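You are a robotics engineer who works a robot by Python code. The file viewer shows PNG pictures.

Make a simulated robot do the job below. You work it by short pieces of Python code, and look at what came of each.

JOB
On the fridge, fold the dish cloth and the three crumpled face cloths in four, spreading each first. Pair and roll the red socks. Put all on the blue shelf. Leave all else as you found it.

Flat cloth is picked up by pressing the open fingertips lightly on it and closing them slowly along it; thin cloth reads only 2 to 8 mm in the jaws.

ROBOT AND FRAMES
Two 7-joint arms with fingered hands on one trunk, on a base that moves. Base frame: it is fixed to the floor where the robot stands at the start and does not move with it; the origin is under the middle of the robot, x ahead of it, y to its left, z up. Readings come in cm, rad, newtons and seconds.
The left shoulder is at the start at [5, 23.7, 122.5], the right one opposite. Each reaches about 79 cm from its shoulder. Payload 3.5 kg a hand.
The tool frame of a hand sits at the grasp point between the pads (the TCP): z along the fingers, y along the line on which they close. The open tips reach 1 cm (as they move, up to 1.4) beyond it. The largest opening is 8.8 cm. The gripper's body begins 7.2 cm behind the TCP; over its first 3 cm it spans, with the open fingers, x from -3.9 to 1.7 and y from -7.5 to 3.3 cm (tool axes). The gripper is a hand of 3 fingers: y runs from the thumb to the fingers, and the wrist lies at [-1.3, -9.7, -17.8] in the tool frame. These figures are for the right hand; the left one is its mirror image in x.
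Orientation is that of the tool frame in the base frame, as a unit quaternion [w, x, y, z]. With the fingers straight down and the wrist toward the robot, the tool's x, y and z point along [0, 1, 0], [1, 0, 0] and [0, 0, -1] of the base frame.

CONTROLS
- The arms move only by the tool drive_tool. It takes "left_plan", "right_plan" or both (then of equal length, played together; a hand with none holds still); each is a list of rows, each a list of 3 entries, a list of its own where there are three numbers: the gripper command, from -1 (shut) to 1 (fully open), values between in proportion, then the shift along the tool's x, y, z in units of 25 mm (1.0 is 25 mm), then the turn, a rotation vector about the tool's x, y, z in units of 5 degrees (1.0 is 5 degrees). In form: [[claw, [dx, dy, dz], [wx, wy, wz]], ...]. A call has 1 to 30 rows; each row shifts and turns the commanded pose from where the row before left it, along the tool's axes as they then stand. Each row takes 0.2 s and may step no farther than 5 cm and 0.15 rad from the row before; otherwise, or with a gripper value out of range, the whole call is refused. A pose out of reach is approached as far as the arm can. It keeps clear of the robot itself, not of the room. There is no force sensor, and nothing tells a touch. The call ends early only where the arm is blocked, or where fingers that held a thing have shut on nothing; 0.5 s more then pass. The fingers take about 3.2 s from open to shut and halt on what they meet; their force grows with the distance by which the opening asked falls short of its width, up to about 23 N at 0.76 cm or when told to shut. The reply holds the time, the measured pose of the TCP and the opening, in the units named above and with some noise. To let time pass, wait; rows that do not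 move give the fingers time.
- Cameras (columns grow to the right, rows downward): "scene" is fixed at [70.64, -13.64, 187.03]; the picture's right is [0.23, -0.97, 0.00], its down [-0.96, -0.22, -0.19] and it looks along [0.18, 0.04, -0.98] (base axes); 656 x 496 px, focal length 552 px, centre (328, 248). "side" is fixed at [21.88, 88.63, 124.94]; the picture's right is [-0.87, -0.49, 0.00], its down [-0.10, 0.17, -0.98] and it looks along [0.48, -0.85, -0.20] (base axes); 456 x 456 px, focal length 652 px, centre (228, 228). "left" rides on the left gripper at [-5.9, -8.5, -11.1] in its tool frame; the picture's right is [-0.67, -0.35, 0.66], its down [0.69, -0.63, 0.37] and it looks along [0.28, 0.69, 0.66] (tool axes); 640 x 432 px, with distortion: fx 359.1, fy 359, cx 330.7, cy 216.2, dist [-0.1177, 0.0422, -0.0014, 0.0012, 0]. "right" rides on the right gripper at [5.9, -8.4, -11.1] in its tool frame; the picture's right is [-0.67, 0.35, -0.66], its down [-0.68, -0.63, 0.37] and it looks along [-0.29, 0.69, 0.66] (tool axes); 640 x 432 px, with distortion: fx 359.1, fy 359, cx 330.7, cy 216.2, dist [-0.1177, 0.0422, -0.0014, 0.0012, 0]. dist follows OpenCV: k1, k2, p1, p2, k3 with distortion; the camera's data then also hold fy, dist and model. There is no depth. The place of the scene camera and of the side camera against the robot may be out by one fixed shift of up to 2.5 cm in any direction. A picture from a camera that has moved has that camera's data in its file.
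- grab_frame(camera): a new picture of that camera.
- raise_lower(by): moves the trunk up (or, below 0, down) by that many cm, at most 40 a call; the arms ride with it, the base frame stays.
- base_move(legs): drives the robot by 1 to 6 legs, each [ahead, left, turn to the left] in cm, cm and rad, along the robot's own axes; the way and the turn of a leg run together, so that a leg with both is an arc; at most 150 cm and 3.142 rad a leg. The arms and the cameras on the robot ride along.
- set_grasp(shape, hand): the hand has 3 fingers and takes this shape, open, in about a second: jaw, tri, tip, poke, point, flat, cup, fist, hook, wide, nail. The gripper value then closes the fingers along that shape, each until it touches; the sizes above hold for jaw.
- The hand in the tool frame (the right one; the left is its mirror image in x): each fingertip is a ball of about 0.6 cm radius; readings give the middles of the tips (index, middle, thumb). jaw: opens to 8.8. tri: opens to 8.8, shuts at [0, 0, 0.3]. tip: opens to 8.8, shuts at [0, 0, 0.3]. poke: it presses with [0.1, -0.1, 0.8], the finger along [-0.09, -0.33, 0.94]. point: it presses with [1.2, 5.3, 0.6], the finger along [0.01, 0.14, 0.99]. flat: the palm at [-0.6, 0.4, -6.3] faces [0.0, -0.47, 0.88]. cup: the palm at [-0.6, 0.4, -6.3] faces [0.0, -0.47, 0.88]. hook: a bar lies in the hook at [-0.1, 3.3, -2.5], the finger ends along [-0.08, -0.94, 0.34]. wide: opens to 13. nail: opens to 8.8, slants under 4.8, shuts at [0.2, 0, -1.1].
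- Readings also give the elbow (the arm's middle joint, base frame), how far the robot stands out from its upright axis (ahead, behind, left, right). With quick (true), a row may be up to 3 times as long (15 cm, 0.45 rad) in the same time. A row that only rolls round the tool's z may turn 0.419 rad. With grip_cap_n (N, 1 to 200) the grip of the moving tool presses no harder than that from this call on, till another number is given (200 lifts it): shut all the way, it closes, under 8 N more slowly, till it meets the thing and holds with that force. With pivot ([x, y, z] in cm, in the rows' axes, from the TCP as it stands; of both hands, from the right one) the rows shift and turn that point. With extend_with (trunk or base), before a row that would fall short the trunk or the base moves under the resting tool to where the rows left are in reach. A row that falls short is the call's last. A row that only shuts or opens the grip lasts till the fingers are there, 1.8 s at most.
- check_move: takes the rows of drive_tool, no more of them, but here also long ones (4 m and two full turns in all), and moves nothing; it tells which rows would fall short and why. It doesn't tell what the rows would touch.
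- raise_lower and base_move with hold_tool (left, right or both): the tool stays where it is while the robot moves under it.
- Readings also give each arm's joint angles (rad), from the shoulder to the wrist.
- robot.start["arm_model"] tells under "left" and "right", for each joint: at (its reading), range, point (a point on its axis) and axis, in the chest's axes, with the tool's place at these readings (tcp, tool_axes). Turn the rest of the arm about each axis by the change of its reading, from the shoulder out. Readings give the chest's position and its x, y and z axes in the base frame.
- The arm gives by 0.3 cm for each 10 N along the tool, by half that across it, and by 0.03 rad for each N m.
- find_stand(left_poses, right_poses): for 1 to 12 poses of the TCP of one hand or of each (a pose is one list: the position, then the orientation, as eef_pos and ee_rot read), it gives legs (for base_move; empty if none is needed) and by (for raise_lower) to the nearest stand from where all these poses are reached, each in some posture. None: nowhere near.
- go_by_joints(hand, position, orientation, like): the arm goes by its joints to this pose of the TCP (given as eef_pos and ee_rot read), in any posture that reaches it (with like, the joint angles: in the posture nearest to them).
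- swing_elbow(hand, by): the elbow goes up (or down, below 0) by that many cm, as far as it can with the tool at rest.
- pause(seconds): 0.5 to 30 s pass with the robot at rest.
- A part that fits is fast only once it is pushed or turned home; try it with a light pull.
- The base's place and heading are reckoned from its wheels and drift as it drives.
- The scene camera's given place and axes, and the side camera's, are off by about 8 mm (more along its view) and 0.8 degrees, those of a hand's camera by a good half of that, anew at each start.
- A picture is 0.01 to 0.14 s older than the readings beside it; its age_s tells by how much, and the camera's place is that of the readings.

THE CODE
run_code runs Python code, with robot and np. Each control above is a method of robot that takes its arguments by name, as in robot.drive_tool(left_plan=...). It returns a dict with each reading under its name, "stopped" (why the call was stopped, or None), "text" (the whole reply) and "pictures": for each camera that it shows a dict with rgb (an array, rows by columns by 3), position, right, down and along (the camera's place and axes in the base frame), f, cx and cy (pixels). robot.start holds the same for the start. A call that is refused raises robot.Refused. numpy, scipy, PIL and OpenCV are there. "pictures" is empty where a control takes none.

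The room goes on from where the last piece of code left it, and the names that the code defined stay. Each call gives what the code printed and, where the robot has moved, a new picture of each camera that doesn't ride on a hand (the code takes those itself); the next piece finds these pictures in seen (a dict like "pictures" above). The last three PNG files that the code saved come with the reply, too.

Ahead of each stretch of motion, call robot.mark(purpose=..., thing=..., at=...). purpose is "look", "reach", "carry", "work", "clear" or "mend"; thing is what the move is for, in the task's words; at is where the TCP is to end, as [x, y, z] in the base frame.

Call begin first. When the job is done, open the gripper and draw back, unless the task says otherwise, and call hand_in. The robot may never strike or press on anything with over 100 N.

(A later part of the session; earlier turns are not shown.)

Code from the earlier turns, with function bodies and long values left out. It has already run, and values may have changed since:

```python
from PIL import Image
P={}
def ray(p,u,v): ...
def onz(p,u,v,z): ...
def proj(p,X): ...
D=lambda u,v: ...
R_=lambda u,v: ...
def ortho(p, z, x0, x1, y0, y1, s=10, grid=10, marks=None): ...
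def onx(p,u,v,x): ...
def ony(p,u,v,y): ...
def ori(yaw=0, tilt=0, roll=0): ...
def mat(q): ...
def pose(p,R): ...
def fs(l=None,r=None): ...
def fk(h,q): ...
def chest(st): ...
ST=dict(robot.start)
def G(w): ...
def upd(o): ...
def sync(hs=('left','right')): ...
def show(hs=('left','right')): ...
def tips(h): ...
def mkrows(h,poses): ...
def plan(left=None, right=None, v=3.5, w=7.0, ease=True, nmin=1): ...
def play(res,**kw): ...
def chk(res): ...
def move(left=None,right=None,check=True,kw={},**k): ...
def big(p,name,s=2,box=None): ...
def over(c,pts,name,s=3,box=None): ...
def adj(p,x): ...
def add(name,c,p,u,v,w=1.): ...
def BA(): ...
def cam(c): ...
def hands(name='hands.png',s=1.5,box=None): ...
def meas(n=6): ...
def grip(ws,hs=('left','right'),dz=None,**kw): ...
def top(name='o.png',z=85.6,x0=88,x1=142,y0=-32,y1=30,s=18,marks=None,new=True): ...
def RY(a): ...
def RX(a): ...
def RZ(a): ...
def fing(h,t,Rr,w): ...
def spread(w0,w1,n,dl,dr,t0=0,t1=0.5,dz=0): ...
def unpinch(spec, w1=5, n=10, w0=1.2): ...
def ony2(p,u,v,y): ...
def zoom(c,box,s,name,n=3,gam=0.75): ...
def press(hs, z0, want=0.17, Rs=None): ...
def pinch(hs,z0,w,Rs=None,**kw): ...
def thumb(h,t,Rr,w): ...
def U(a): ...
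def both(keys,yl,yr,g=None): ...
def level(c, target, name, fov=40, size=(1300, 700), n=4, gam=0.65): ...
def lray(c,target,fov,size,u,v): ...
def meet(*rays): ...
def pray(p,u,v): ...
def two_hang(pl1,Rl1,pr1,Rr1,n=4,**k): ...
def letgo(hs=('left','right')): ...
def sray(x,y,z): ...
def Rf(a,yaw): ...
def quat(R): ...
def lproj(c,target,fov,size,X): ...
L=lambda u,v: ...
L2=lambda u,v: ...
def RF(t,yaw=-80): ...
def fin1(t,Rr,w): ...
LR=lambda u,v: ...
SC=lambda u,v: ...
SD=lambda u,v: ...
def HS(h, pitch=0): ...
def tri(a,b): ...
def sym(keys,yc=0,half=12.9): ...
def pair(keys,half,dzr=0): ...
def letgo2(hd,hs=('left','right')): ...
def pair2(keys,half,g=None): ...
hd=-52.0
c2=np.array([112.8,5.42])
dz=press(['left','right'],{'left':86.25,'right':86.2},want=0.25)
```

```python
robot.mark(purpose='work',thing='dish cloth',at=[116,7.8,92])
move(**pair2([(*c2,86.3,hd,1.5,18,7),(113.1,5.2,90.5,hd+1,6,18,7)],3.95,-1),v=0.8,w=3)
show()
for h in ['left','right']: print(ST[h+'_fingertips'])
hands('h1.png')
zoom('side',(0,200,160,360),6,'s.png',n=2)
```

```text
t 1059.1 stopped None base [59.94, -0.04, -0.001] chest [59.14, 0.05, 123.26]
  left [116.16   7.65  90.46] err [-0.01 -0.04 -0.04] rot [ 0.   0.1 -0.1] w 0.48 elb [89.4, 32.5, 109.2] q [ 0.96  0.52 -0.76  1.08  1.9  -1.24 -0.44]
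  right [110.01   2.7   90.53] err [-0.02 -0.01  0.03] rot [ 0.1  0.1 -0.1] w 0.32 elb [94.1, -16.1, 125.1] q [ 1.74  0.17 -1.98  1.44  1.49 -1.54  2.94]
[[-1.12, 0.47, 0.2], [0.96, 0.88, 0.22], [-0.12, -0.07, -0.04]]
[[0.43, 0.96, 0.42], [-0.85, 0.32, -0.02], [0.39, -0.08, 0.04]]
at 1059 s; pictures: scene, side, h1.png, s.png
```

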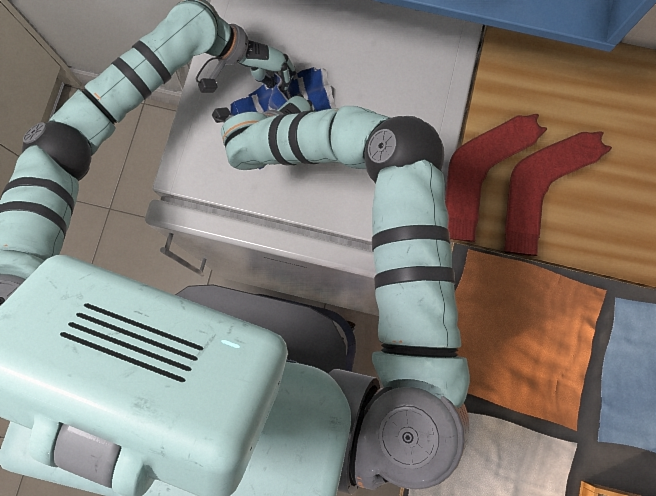

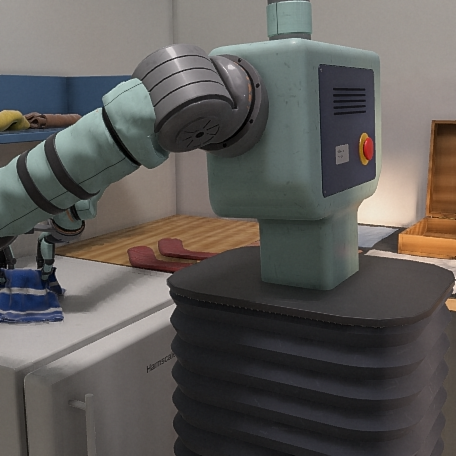

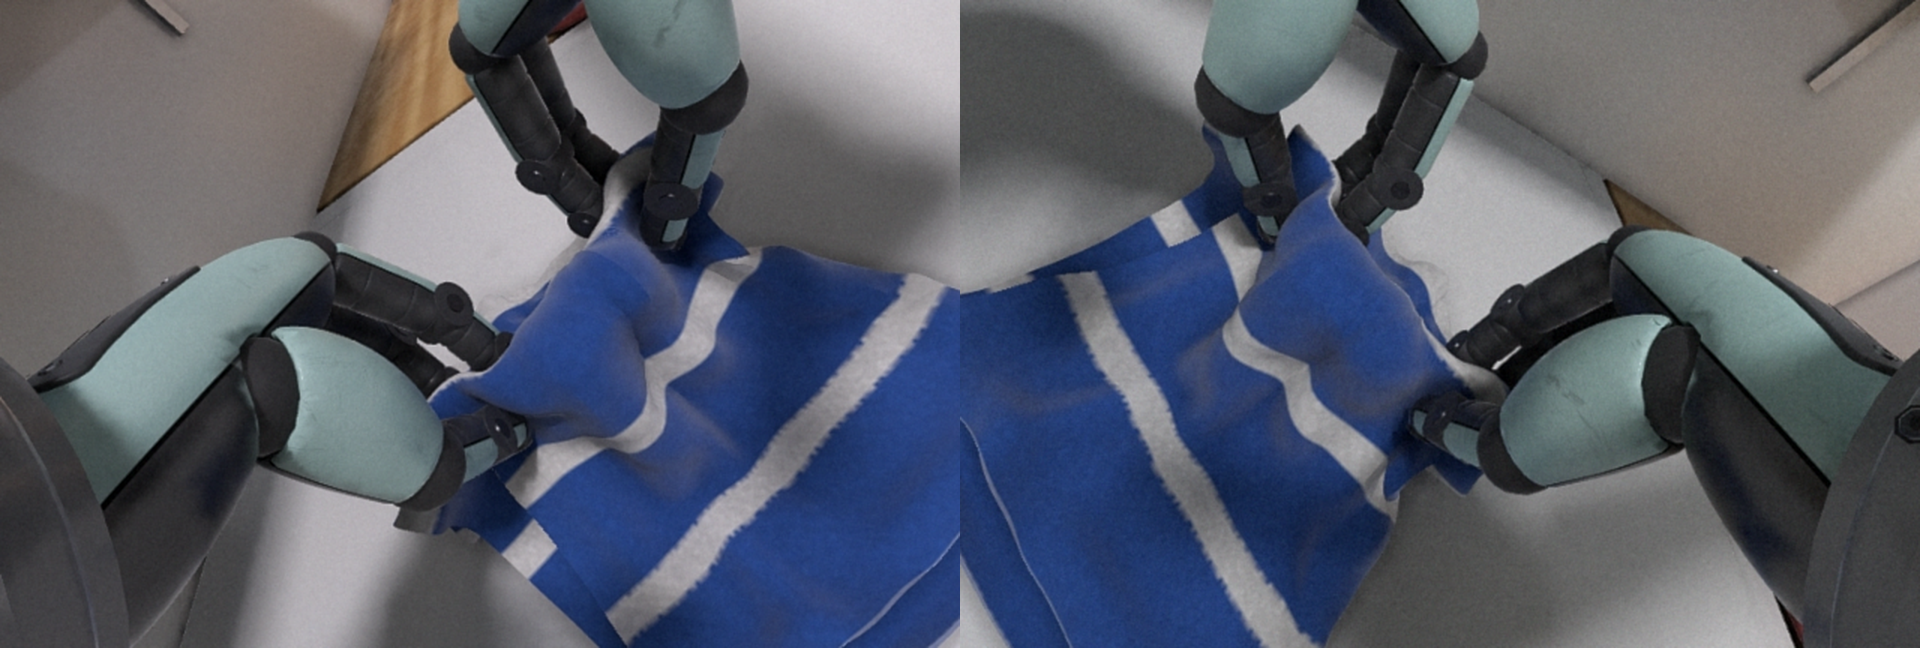

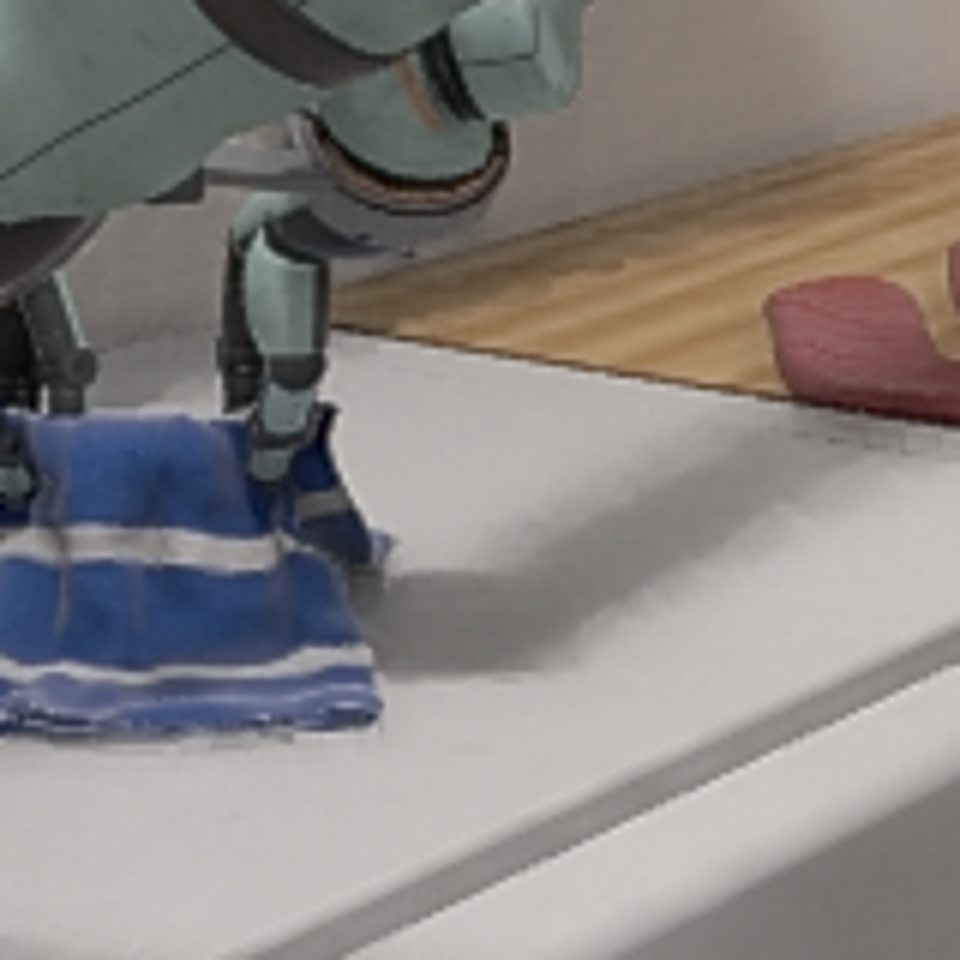

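```python
robot.mark(purpose='work',thing='dish cloth',at=[117,5,100.3])
move(**pair2([(113.8,4.8,96.5,hd+6,18,18,7),(114.5,3.5,100.3,-30,30,18,7),(117,1,100.3,0,40,18,7)],4.05,-1),v=1.6,w=5)
show()
hands('h1.png')
zoom('side',(0,160,200,360),5,'s.png',n=2)
```

```text
t 1062.8 stopped None base [59.94, -0.04, -0.001] chest [59.07, -0.08, 123.3]
  left [116.99   4.88 100.32] err [-0.01 -0.17  0.02] rot [ 0.  -0.1  0.1] w 0.28 elb [77.4, 27.9, 96.7] q [ 0.45  0.21 -0.36  1.81  0.33 -0.85  0.56]
  right [116.91  -3.05 100.19] err [-0.09  0.   -0.11] rot [-0.3  0.   0.1] w 0.12 elb [93.1, -34.2, 124.6] q [ 1.54  0.75 -1.89  1.81  0.02 -1.13  2.58]
at 1064 s; pictures: scene, side, h1.png, s.png
```

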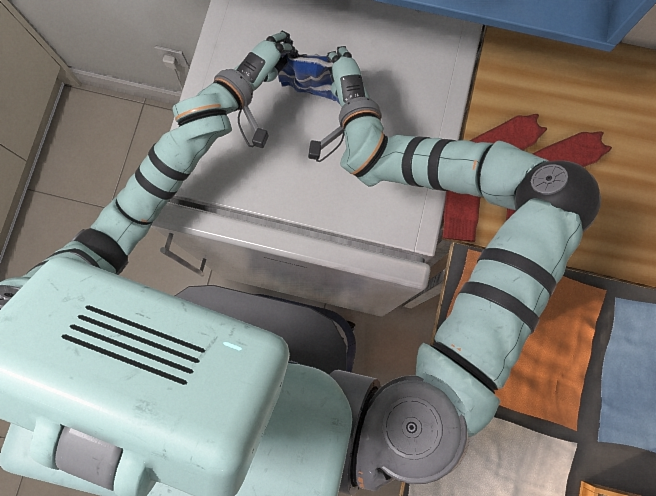

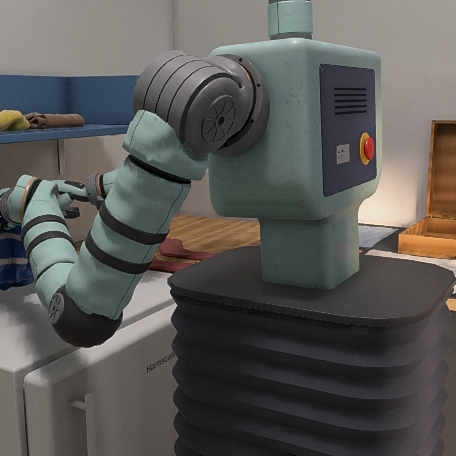

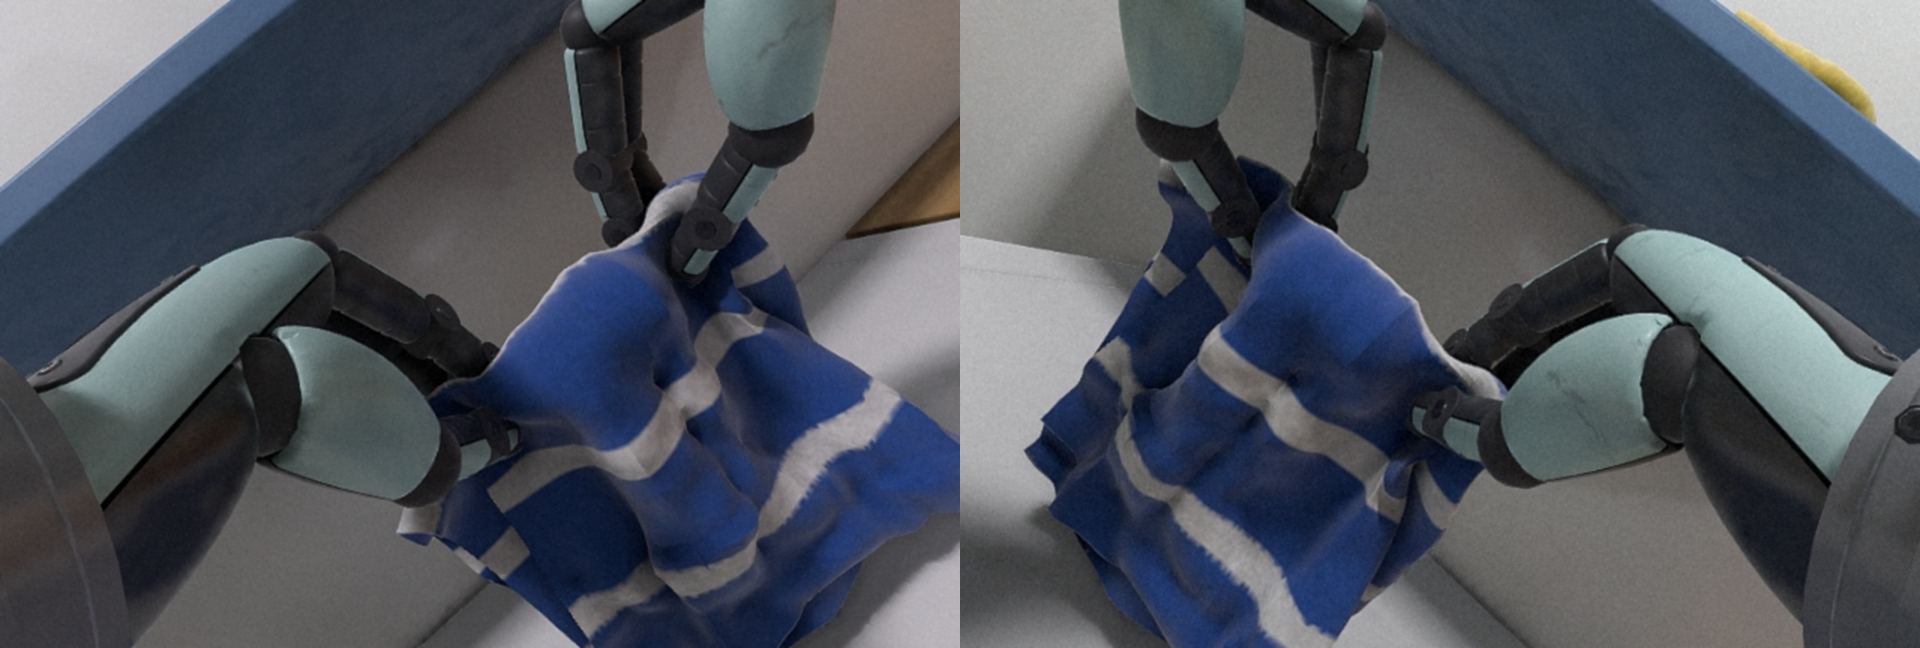

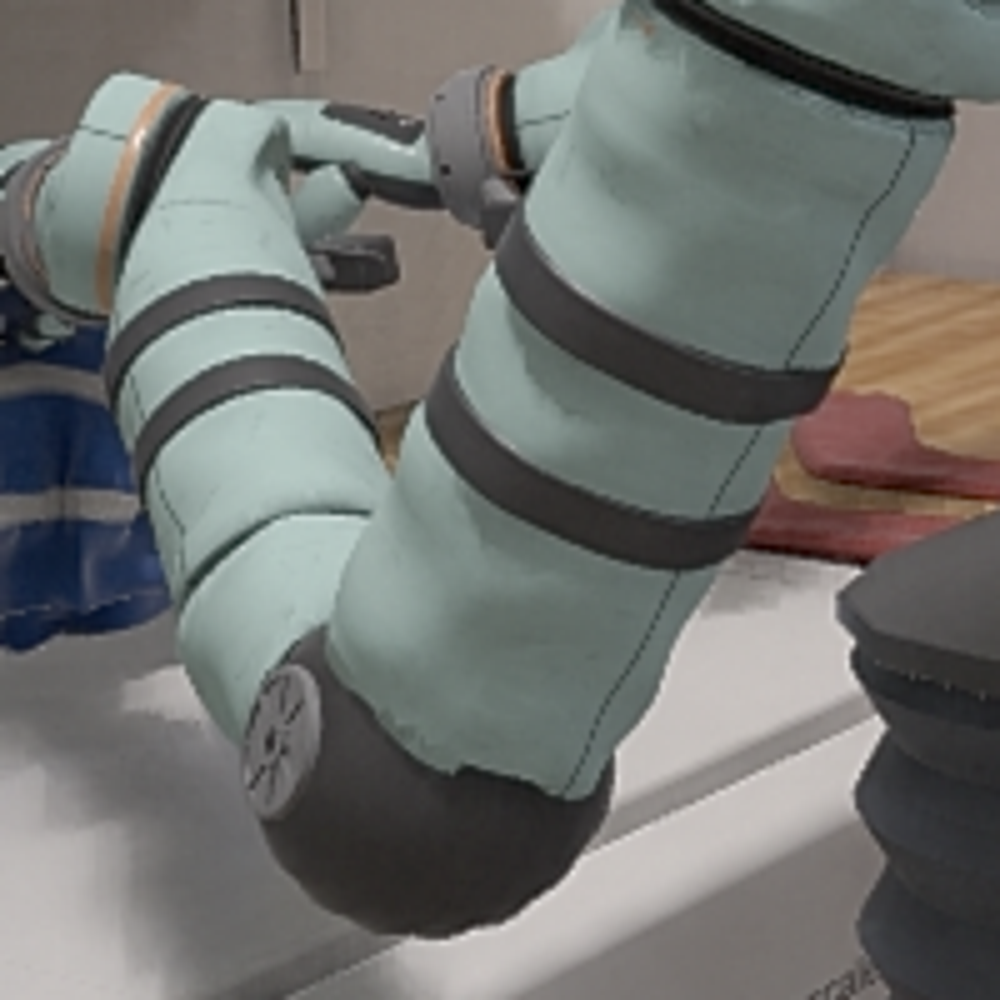

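```python
robot.mark(purpose='work',thing='dish cloth',at=[100.8,5,87.4])
ks=[(115,1,98.3,0,40,17,7),(112,1,96.5,0,39,16,7),(108.5,1,94,0,38,15,7),(105,1,91.2,0,37,14,7),(102.2,1,88.7,0,36,14,7),(100.8,1,87.5,0,36,14,7)]
move(**pair2(ks,4.15,-1),v=1.8,w=5)
show()
hands('h1.png')
top('o.png',x0=95,x1=125,y0=-14,y1=18,s=28)
```

```text
t 1067.0 stopped None base [59.94, -0.04, -0.001] chest [58.89, -0.07, 123.35]
  left [100.82   4.94  87.59] err [ 0.02 -0.21  0.09] rot [ 0.  -0.3  0.3] w 0.22 elb [59.7, 28.0, 93.4] q [-0.12  0.18 -0.57  2.01 -0.23 -0.62  0.72]
  right [100.74  -3.07  87.53] err [-0.06  0.08  0.03] rot [ 0.1 -0.3  0.2] w 0.08 elb [89.1, -35.0, 110.7] q [ 1.08  0.63 -1.89  2.   -0.04 -1.68  2.62]
at 1068 s; pictures: scene, side, h1.png, o.png
```

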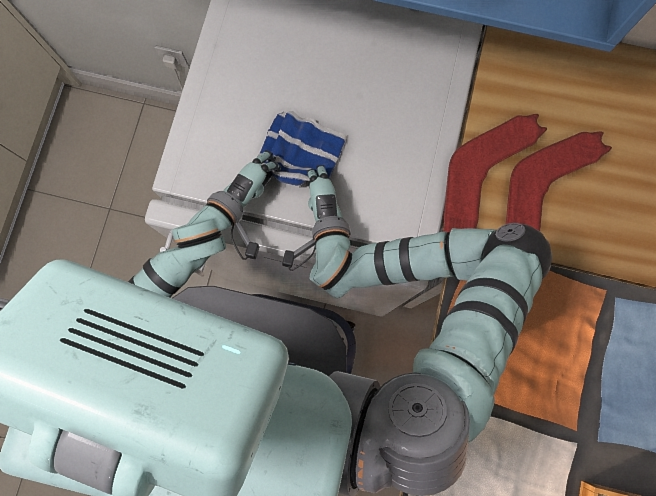

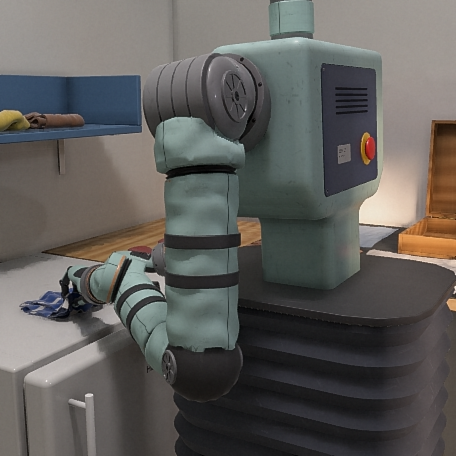

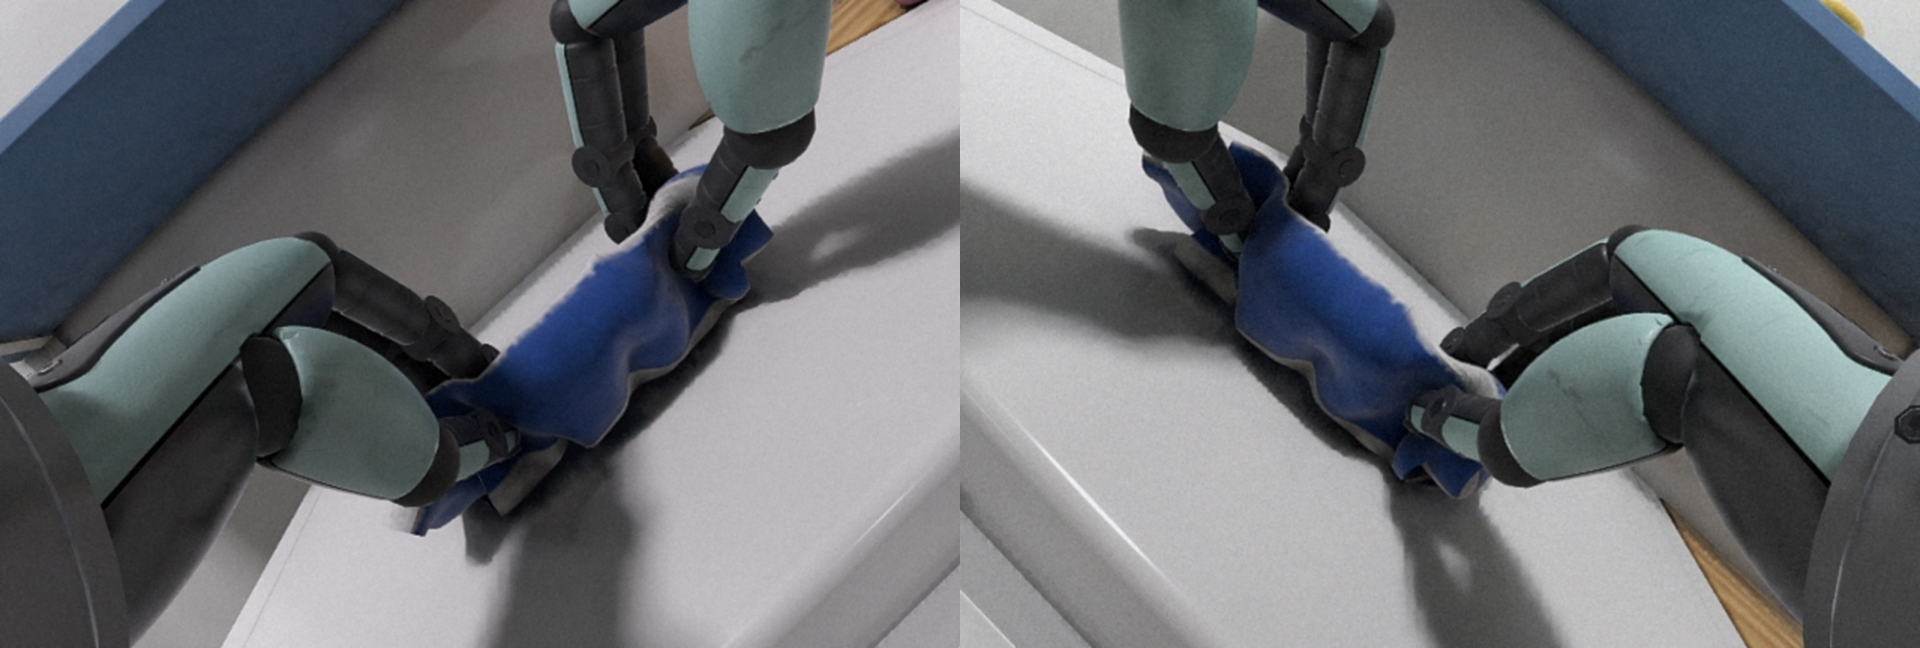

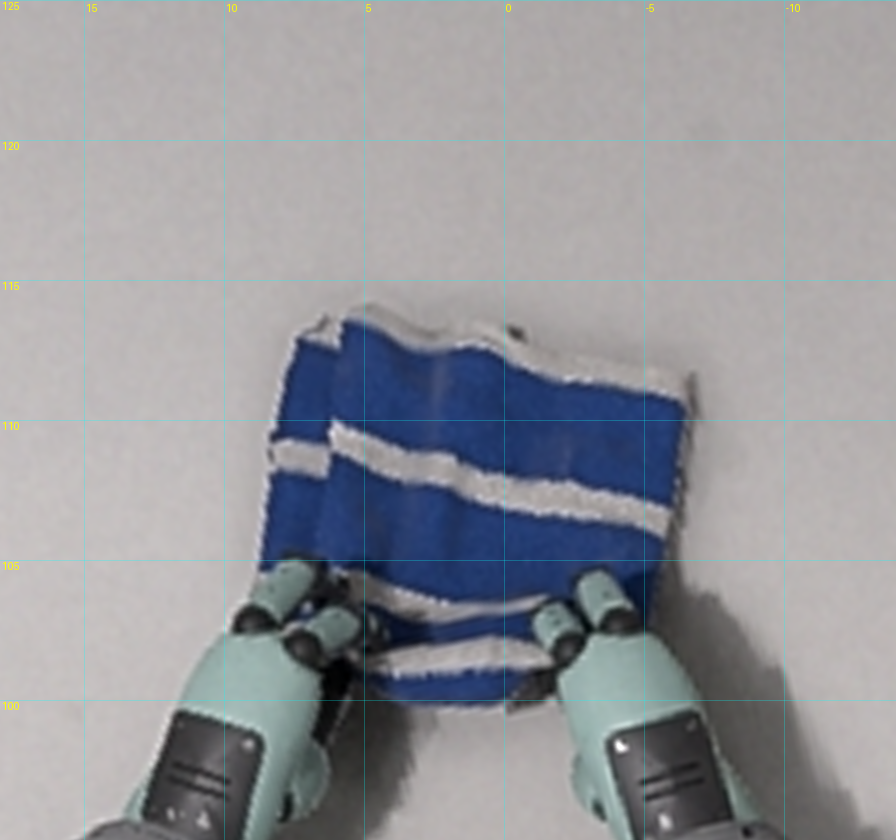

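```python
robot.mark(purpose='carry',thing='dish cloth',at=[135,16,131.5])
ks=[(103,1.5,93,0,37,15,7),(107,3.5,101,0,40,17,7),(108,8,122,0,45,18,7),(114,11.5,133.5,0,55,16,7),(135.0,11.8,132,0,60,14,7)]
res=plan(**pair2(ks,4.15,-1),v=2.6,w=6)
ok=chk(res); print(ok)
if ok: play(res)
show()
hands('h1.png')
```

```text
True
t 1074.3 stopped None base [59.93, -0.04, -0.001] chest [59.25, 0.05, 123.13]
  left [135.03  15.83 131.97] err [ 0.03 -0.12 -0.03] rot [-0.1  0.2 -0.2] w 0.22 elb [93.2, 30.0, 116.2] q [ 1.21  0.46 -0.1   1.19  0.8  -0.66  0.21]
  right [134.98   7.77 131.96] err [-0.02  0.12 -0.04] rot [-0.3  0.   0.2] w 0.08 elb [94.0, -19.2, 131.7] q [ 1.87  0.34 -1.51  0.78  0.19 -0.54  2.02]
at 1074 s; pictures: scene, side, h1.png
```

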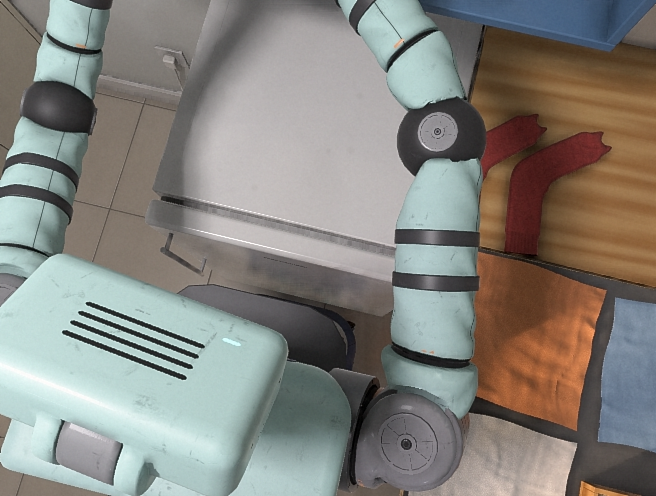

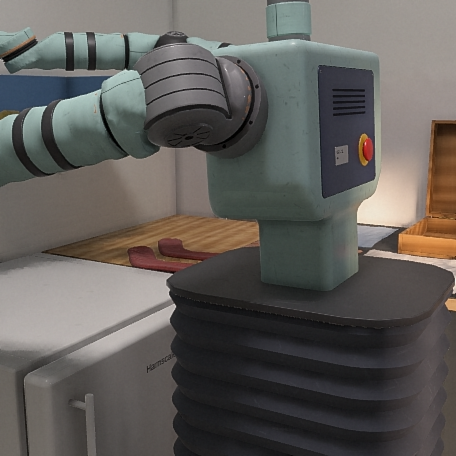

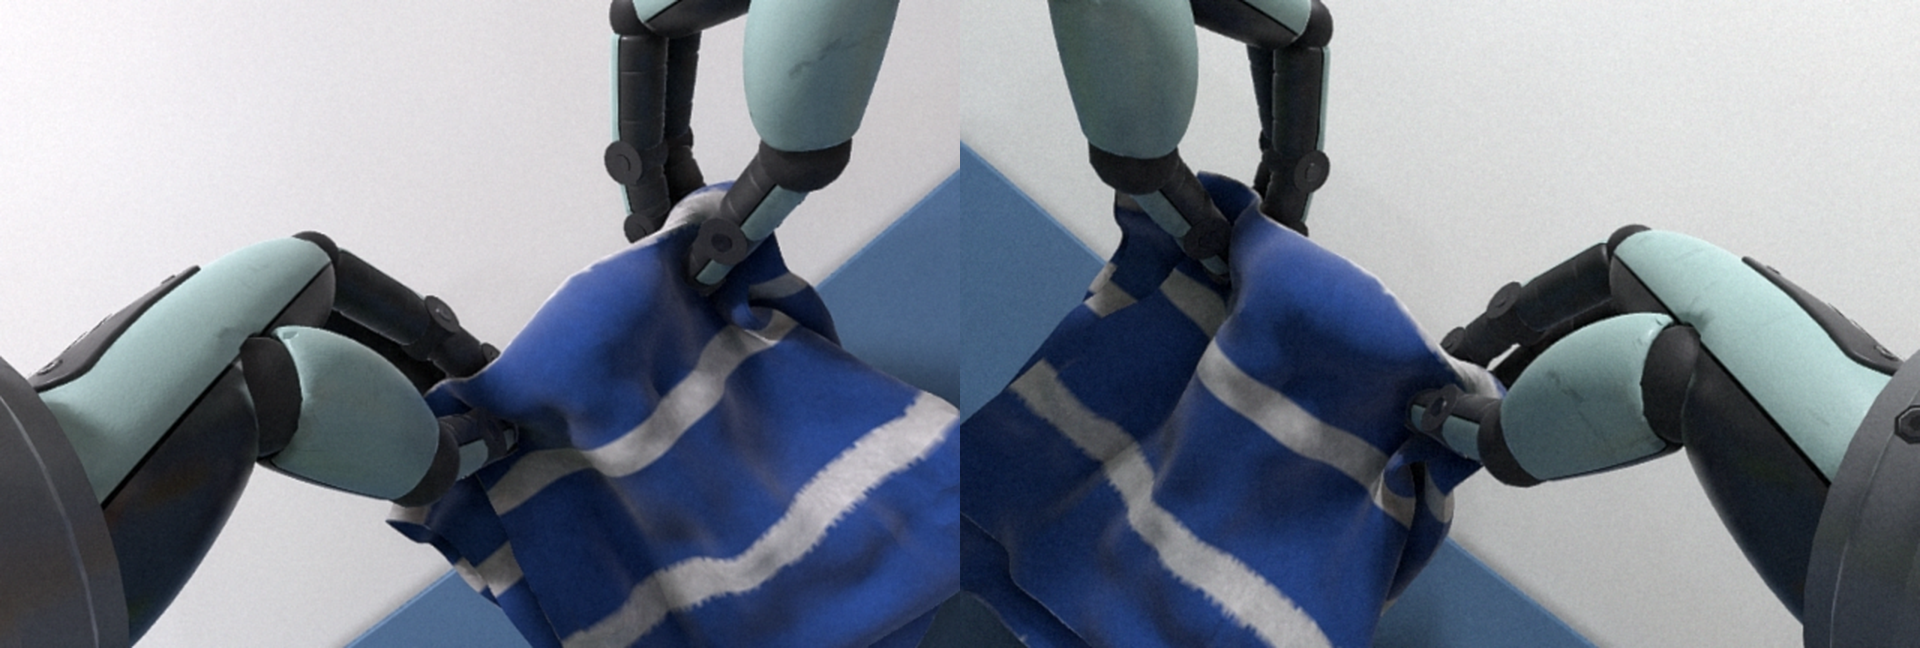

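```python
robot.mark(purpose='carry',thing='dish cloth',at=[123.3,16,119.4])
ks=[(134,11.8,130,0,59,14,7),(131.5,11.8,127.6,0,56,14,7),(128.5,11.8,124.7,0,52,14,7),(125.5,11.8,121.8,0,48,14,7),(123.2,11.8,119.6,0,44,14,7)]
move(**pair2(ks,4.15,-1),v=1.6,w=5)
show()
hands('h1.png')
zoom('side',(0,60,160,180),6,'s.png',n=2)
```

```text
t 1077.4 stopped None base [59.94, -0.04, -0.001] chest [59.11, 0.02, 123.27]
  left [123.22  15.81 119.61] err [ 0.02 -0.14  0.01] rot [-0.1 -0.4  0.1] w 0.22 elb [86.7, 32.6, 105.4] q [ 0.8   0.42 -0.06  1.81  0.79 -1.2   0.57]
  right [123.22   7.76 119.6 ] err [0.02 0.11 0.  ] rot [-0.2 -0.4  0.1] w 0.08 elb [94.4, -26.5, 130.3] q [ 1.75  0.56 -1.51  1.52  0.54 -1.09  2.07]
at 1078 s; pictures: scene, side, h1.png, s.png
```

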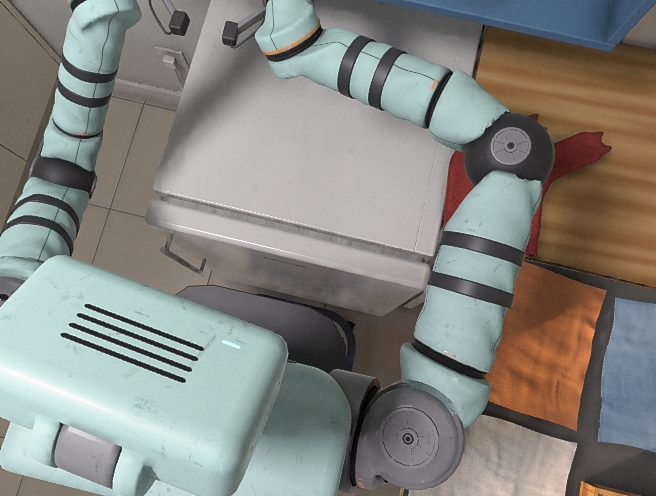

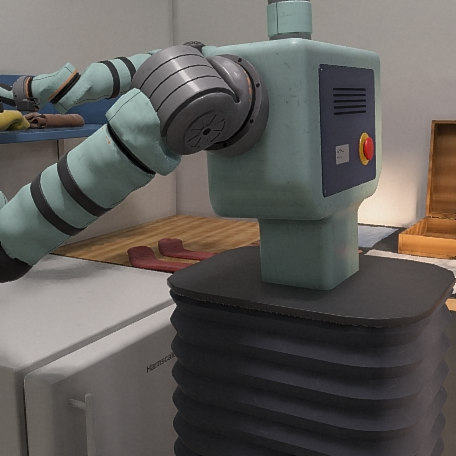

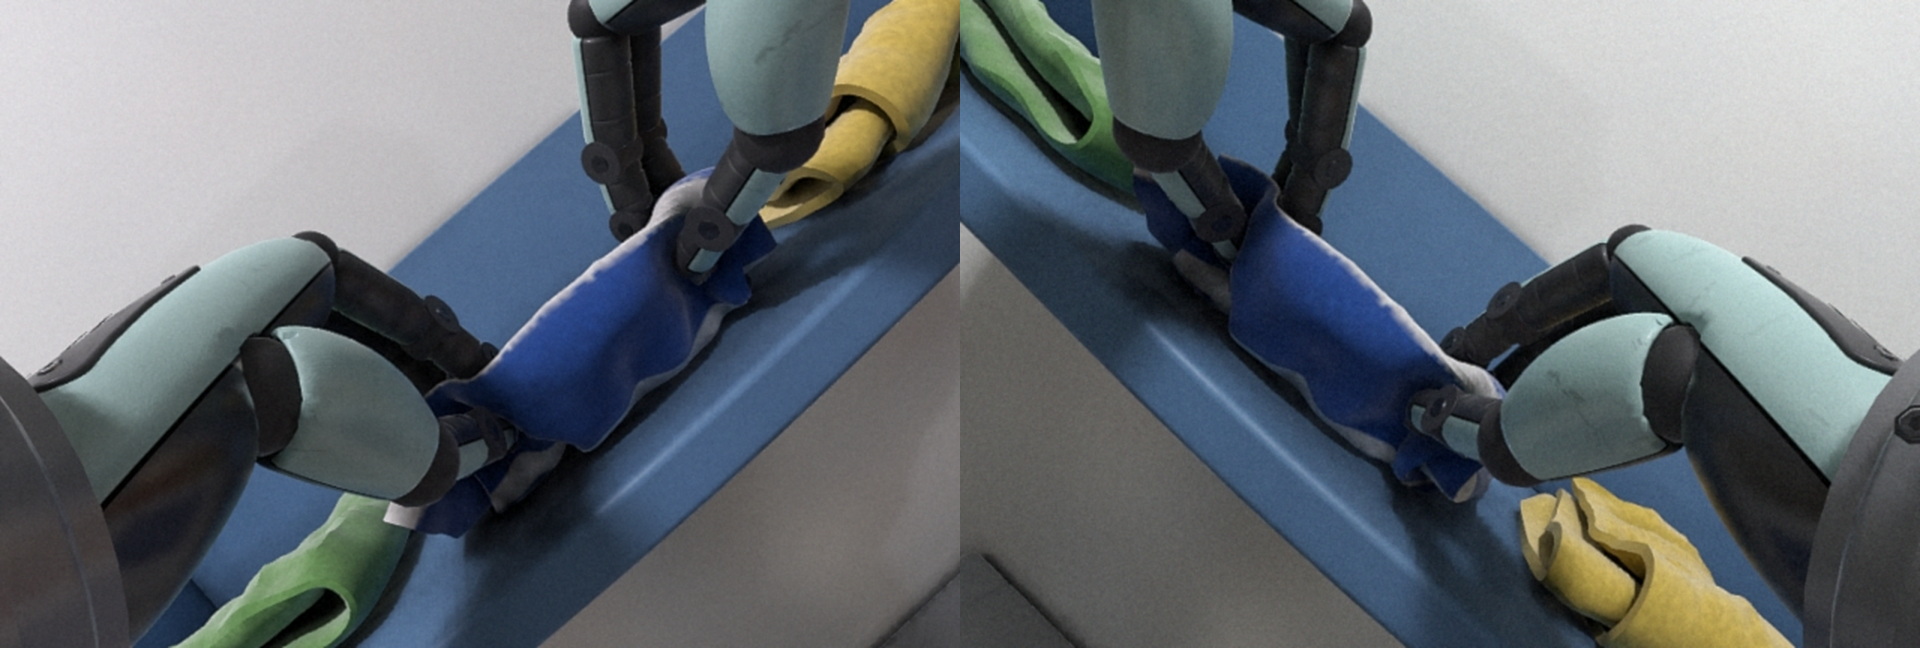

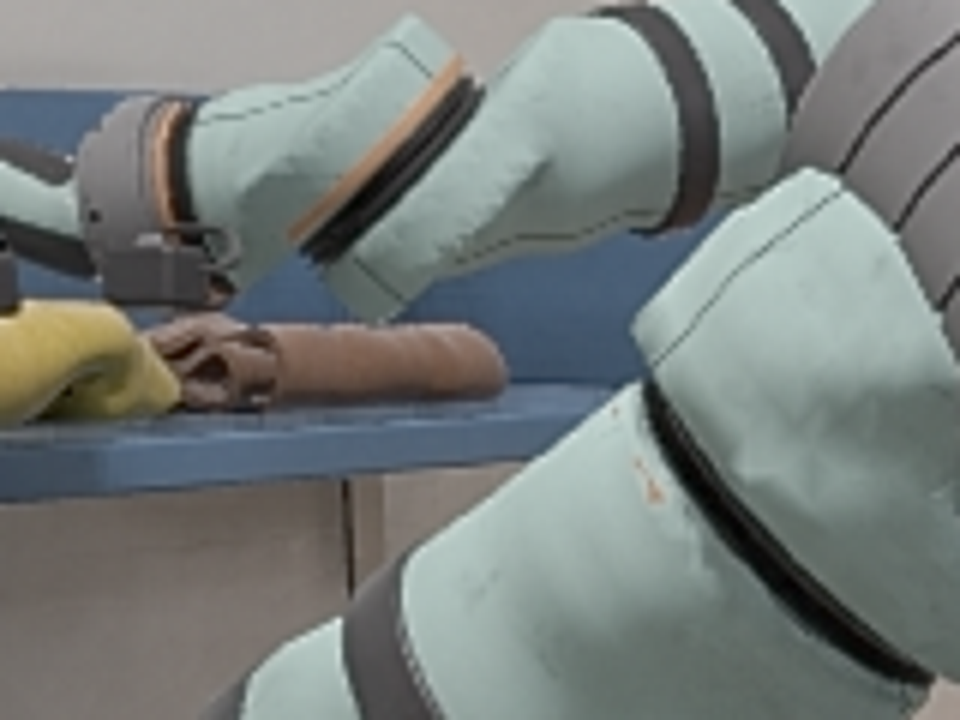

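```python
robot.mark(purpose='clear',thing='dish cloth',at=[119,17,127])
move(**pair2([(122.9,11.8,119.2,0,42,14,7)],4.15,-1),v=1.0,w=5)
letgo2(0)
move(**pair2([(120,11.8,128,0,22,12,4)],6.5,G(2.2)),v=1.8,w=5)
show()
hands('h1.png')
ims=[]
for h in ['left','right']:
    ims.append(np.array(ortho(P[h],118.2,112,144,-6,30,22,grid=5)))
Image.fromarray(np.hstack(ims)).save('oh.png')
```

```text
t 1083.1 stopped None base [59.94, -0.04, -0.001] chest [59.11, 0.02, 123.34]
  left [120.02  18.26 128.02] err [ 0.02 -0.04  0.02] rot [-0.2 -0.   0.1] w 1.84 elb [92.2, 33.9, 117.2] q [ 1.18  0.58 -0.08  1.68  1.31 -2.    1.01]
  right [119.96   5.28 128.  ] err [-0.04 -0.02  0.  ] rot [-0.1 -0.2 -0.1] w 2.04 elb [91.4, -25.9, 139.6] q [ 2.05  0.63 -1.48  1.4   1.46 -1.19  1.59]
at 1083 s; pictures: scene, side, h1.png, oh.png
```

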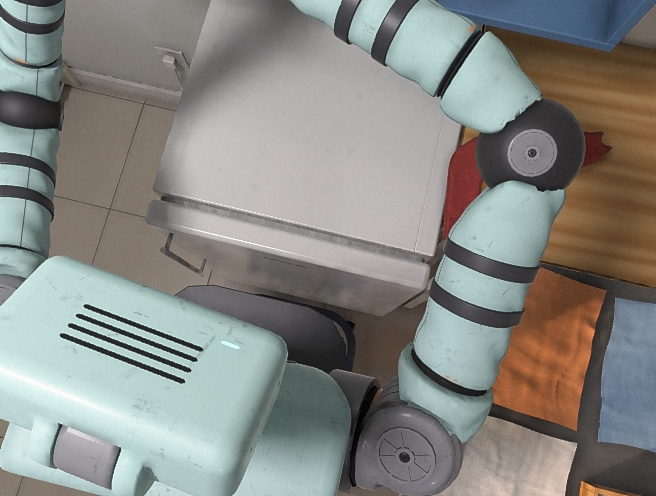

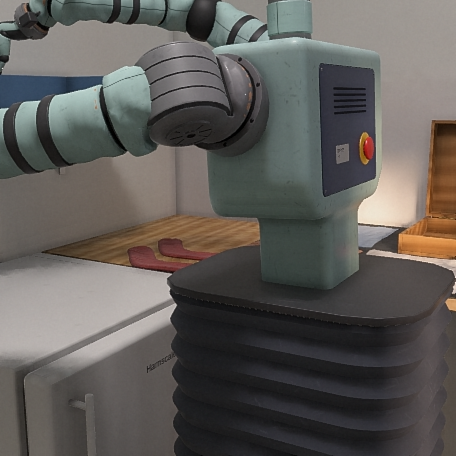

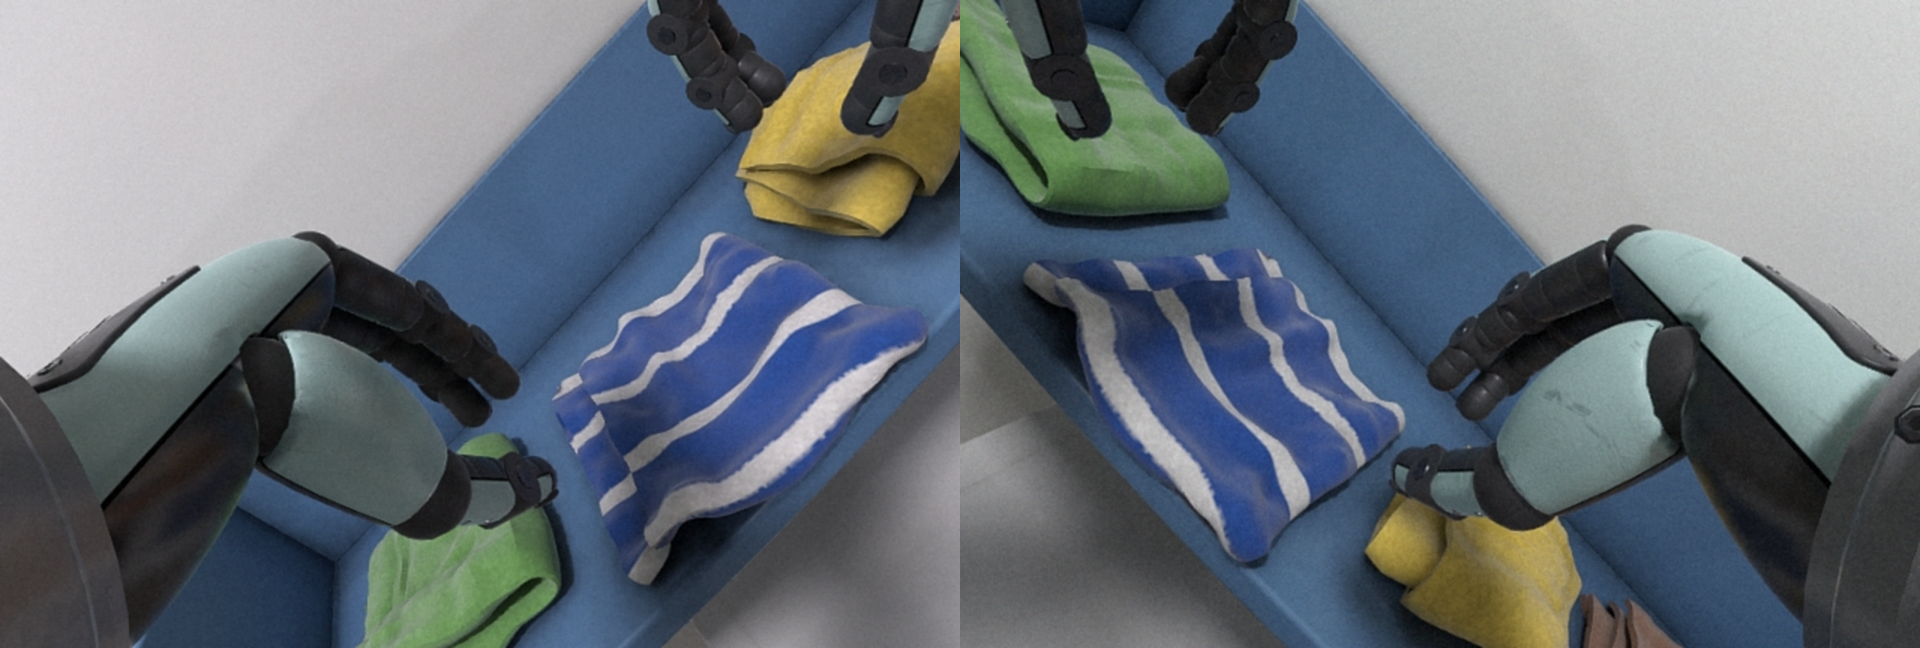

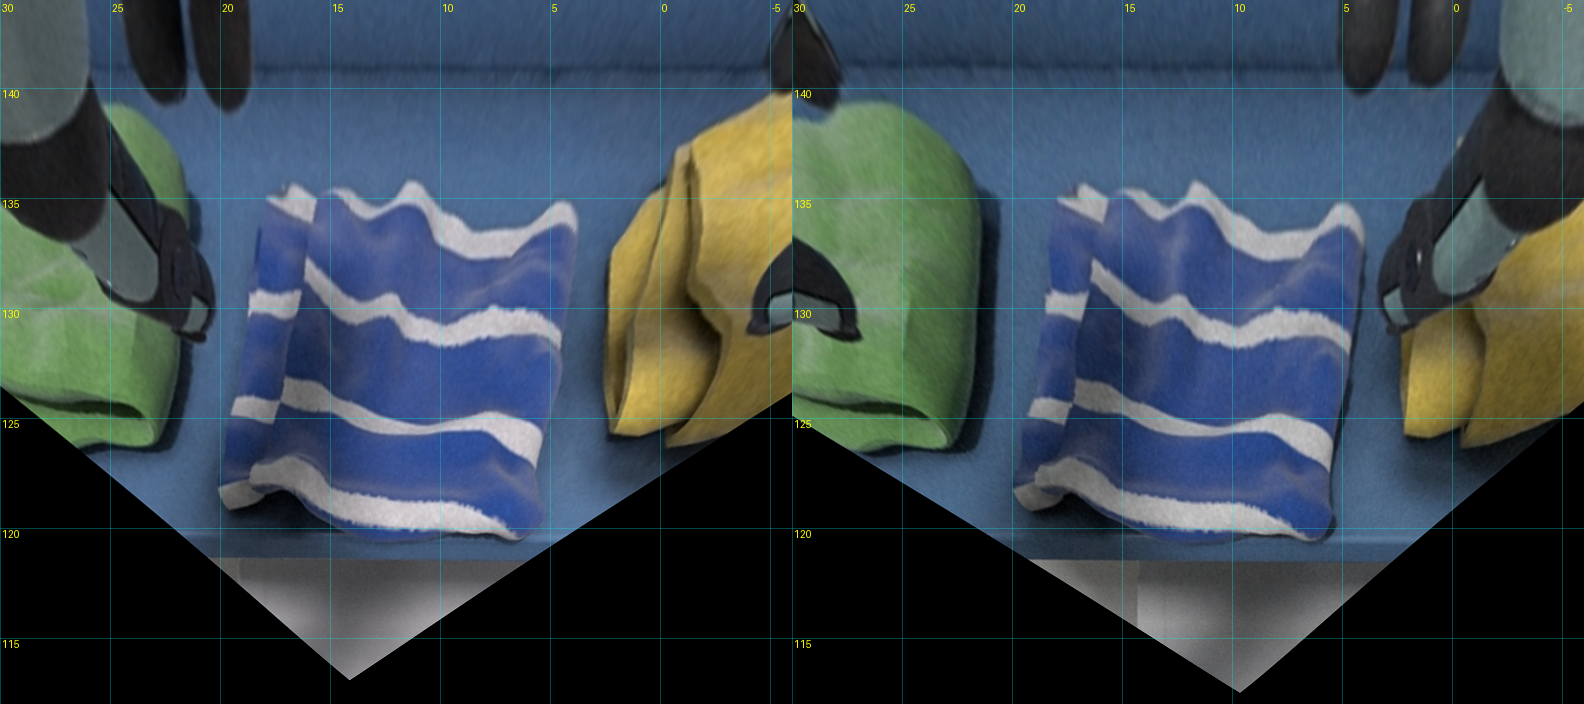

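```python
robot.mark(purpose='reach',thing='dish cloth',at=[129,15.5,119.2])
ks=[(127,11.3,124.5,0,31,14,5),(129,11.3,120.6,0,33,14,5)]
res=plan(**pair2(ks,4.3,G(2.2)),v=1.8,w=5)
ok=chk(res); print(ok)
print(chk(plan(**pair2(ks+[(129,11.3,119,0,33,14,5),(132.7,11.5,119,0,33,14,5)],4.3,G(2.2)),v=1.8,w=5)))
if ok: play(res)
show(); print(tips('left'),tips('right'))
dz=press(['left','right'],119.35,want=0.15)
hands('h1.png')
```

```text
True
True
t 1085.5 stopped None base [59.94, -0.04, -0.001] chest [59.18, 0.03, 123.24]
  left [129.02  15.61 120.62] err [0.02 0.01 0.02] rot [-0.   0.1 -0. ] w 1.84 elb [91.5, 31.2, 112.3] q [ 1.07  0.45 -0.13  1.44  0.9  -1.31  0.57]
  right [128.95   7.   120.57] err [-0.05 -0.   -0.03] rot [-0.   0.2 -0.1] w 2.04 elb [94.3, -22.6, 132.0] q [ 1.84  0.45 -1.52  1.11  0.97 -0.83  1.58]
[[130.5   14.68 121.22]
 [130.82  16.   121.16]
 [127.78  15.95 119.45]] [[130.26   7.9  121.23]
 [130.75   6.53 121.09]
 [127.75   6.69 119.4 ]]
  press {'left': (119.35, np.float64(0.0)), 'right': (119.36, np.float64(0.01))}
  press {'left': (119.23, np.float64(0.08)), 'right': (119.24, np.float64(0.09))}
  tips left [[130.42, 14.66, 119.83], [130.74, 15.98, 119.77], [127.72, 15.8, 118.26]]
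  tips right [[130.15, 7.89, 119.9], [130.64, 6.51, 119.76], [127.64, 6.67, 118.07]]
at 1088 s; pictures: scene, side, h1.png
```

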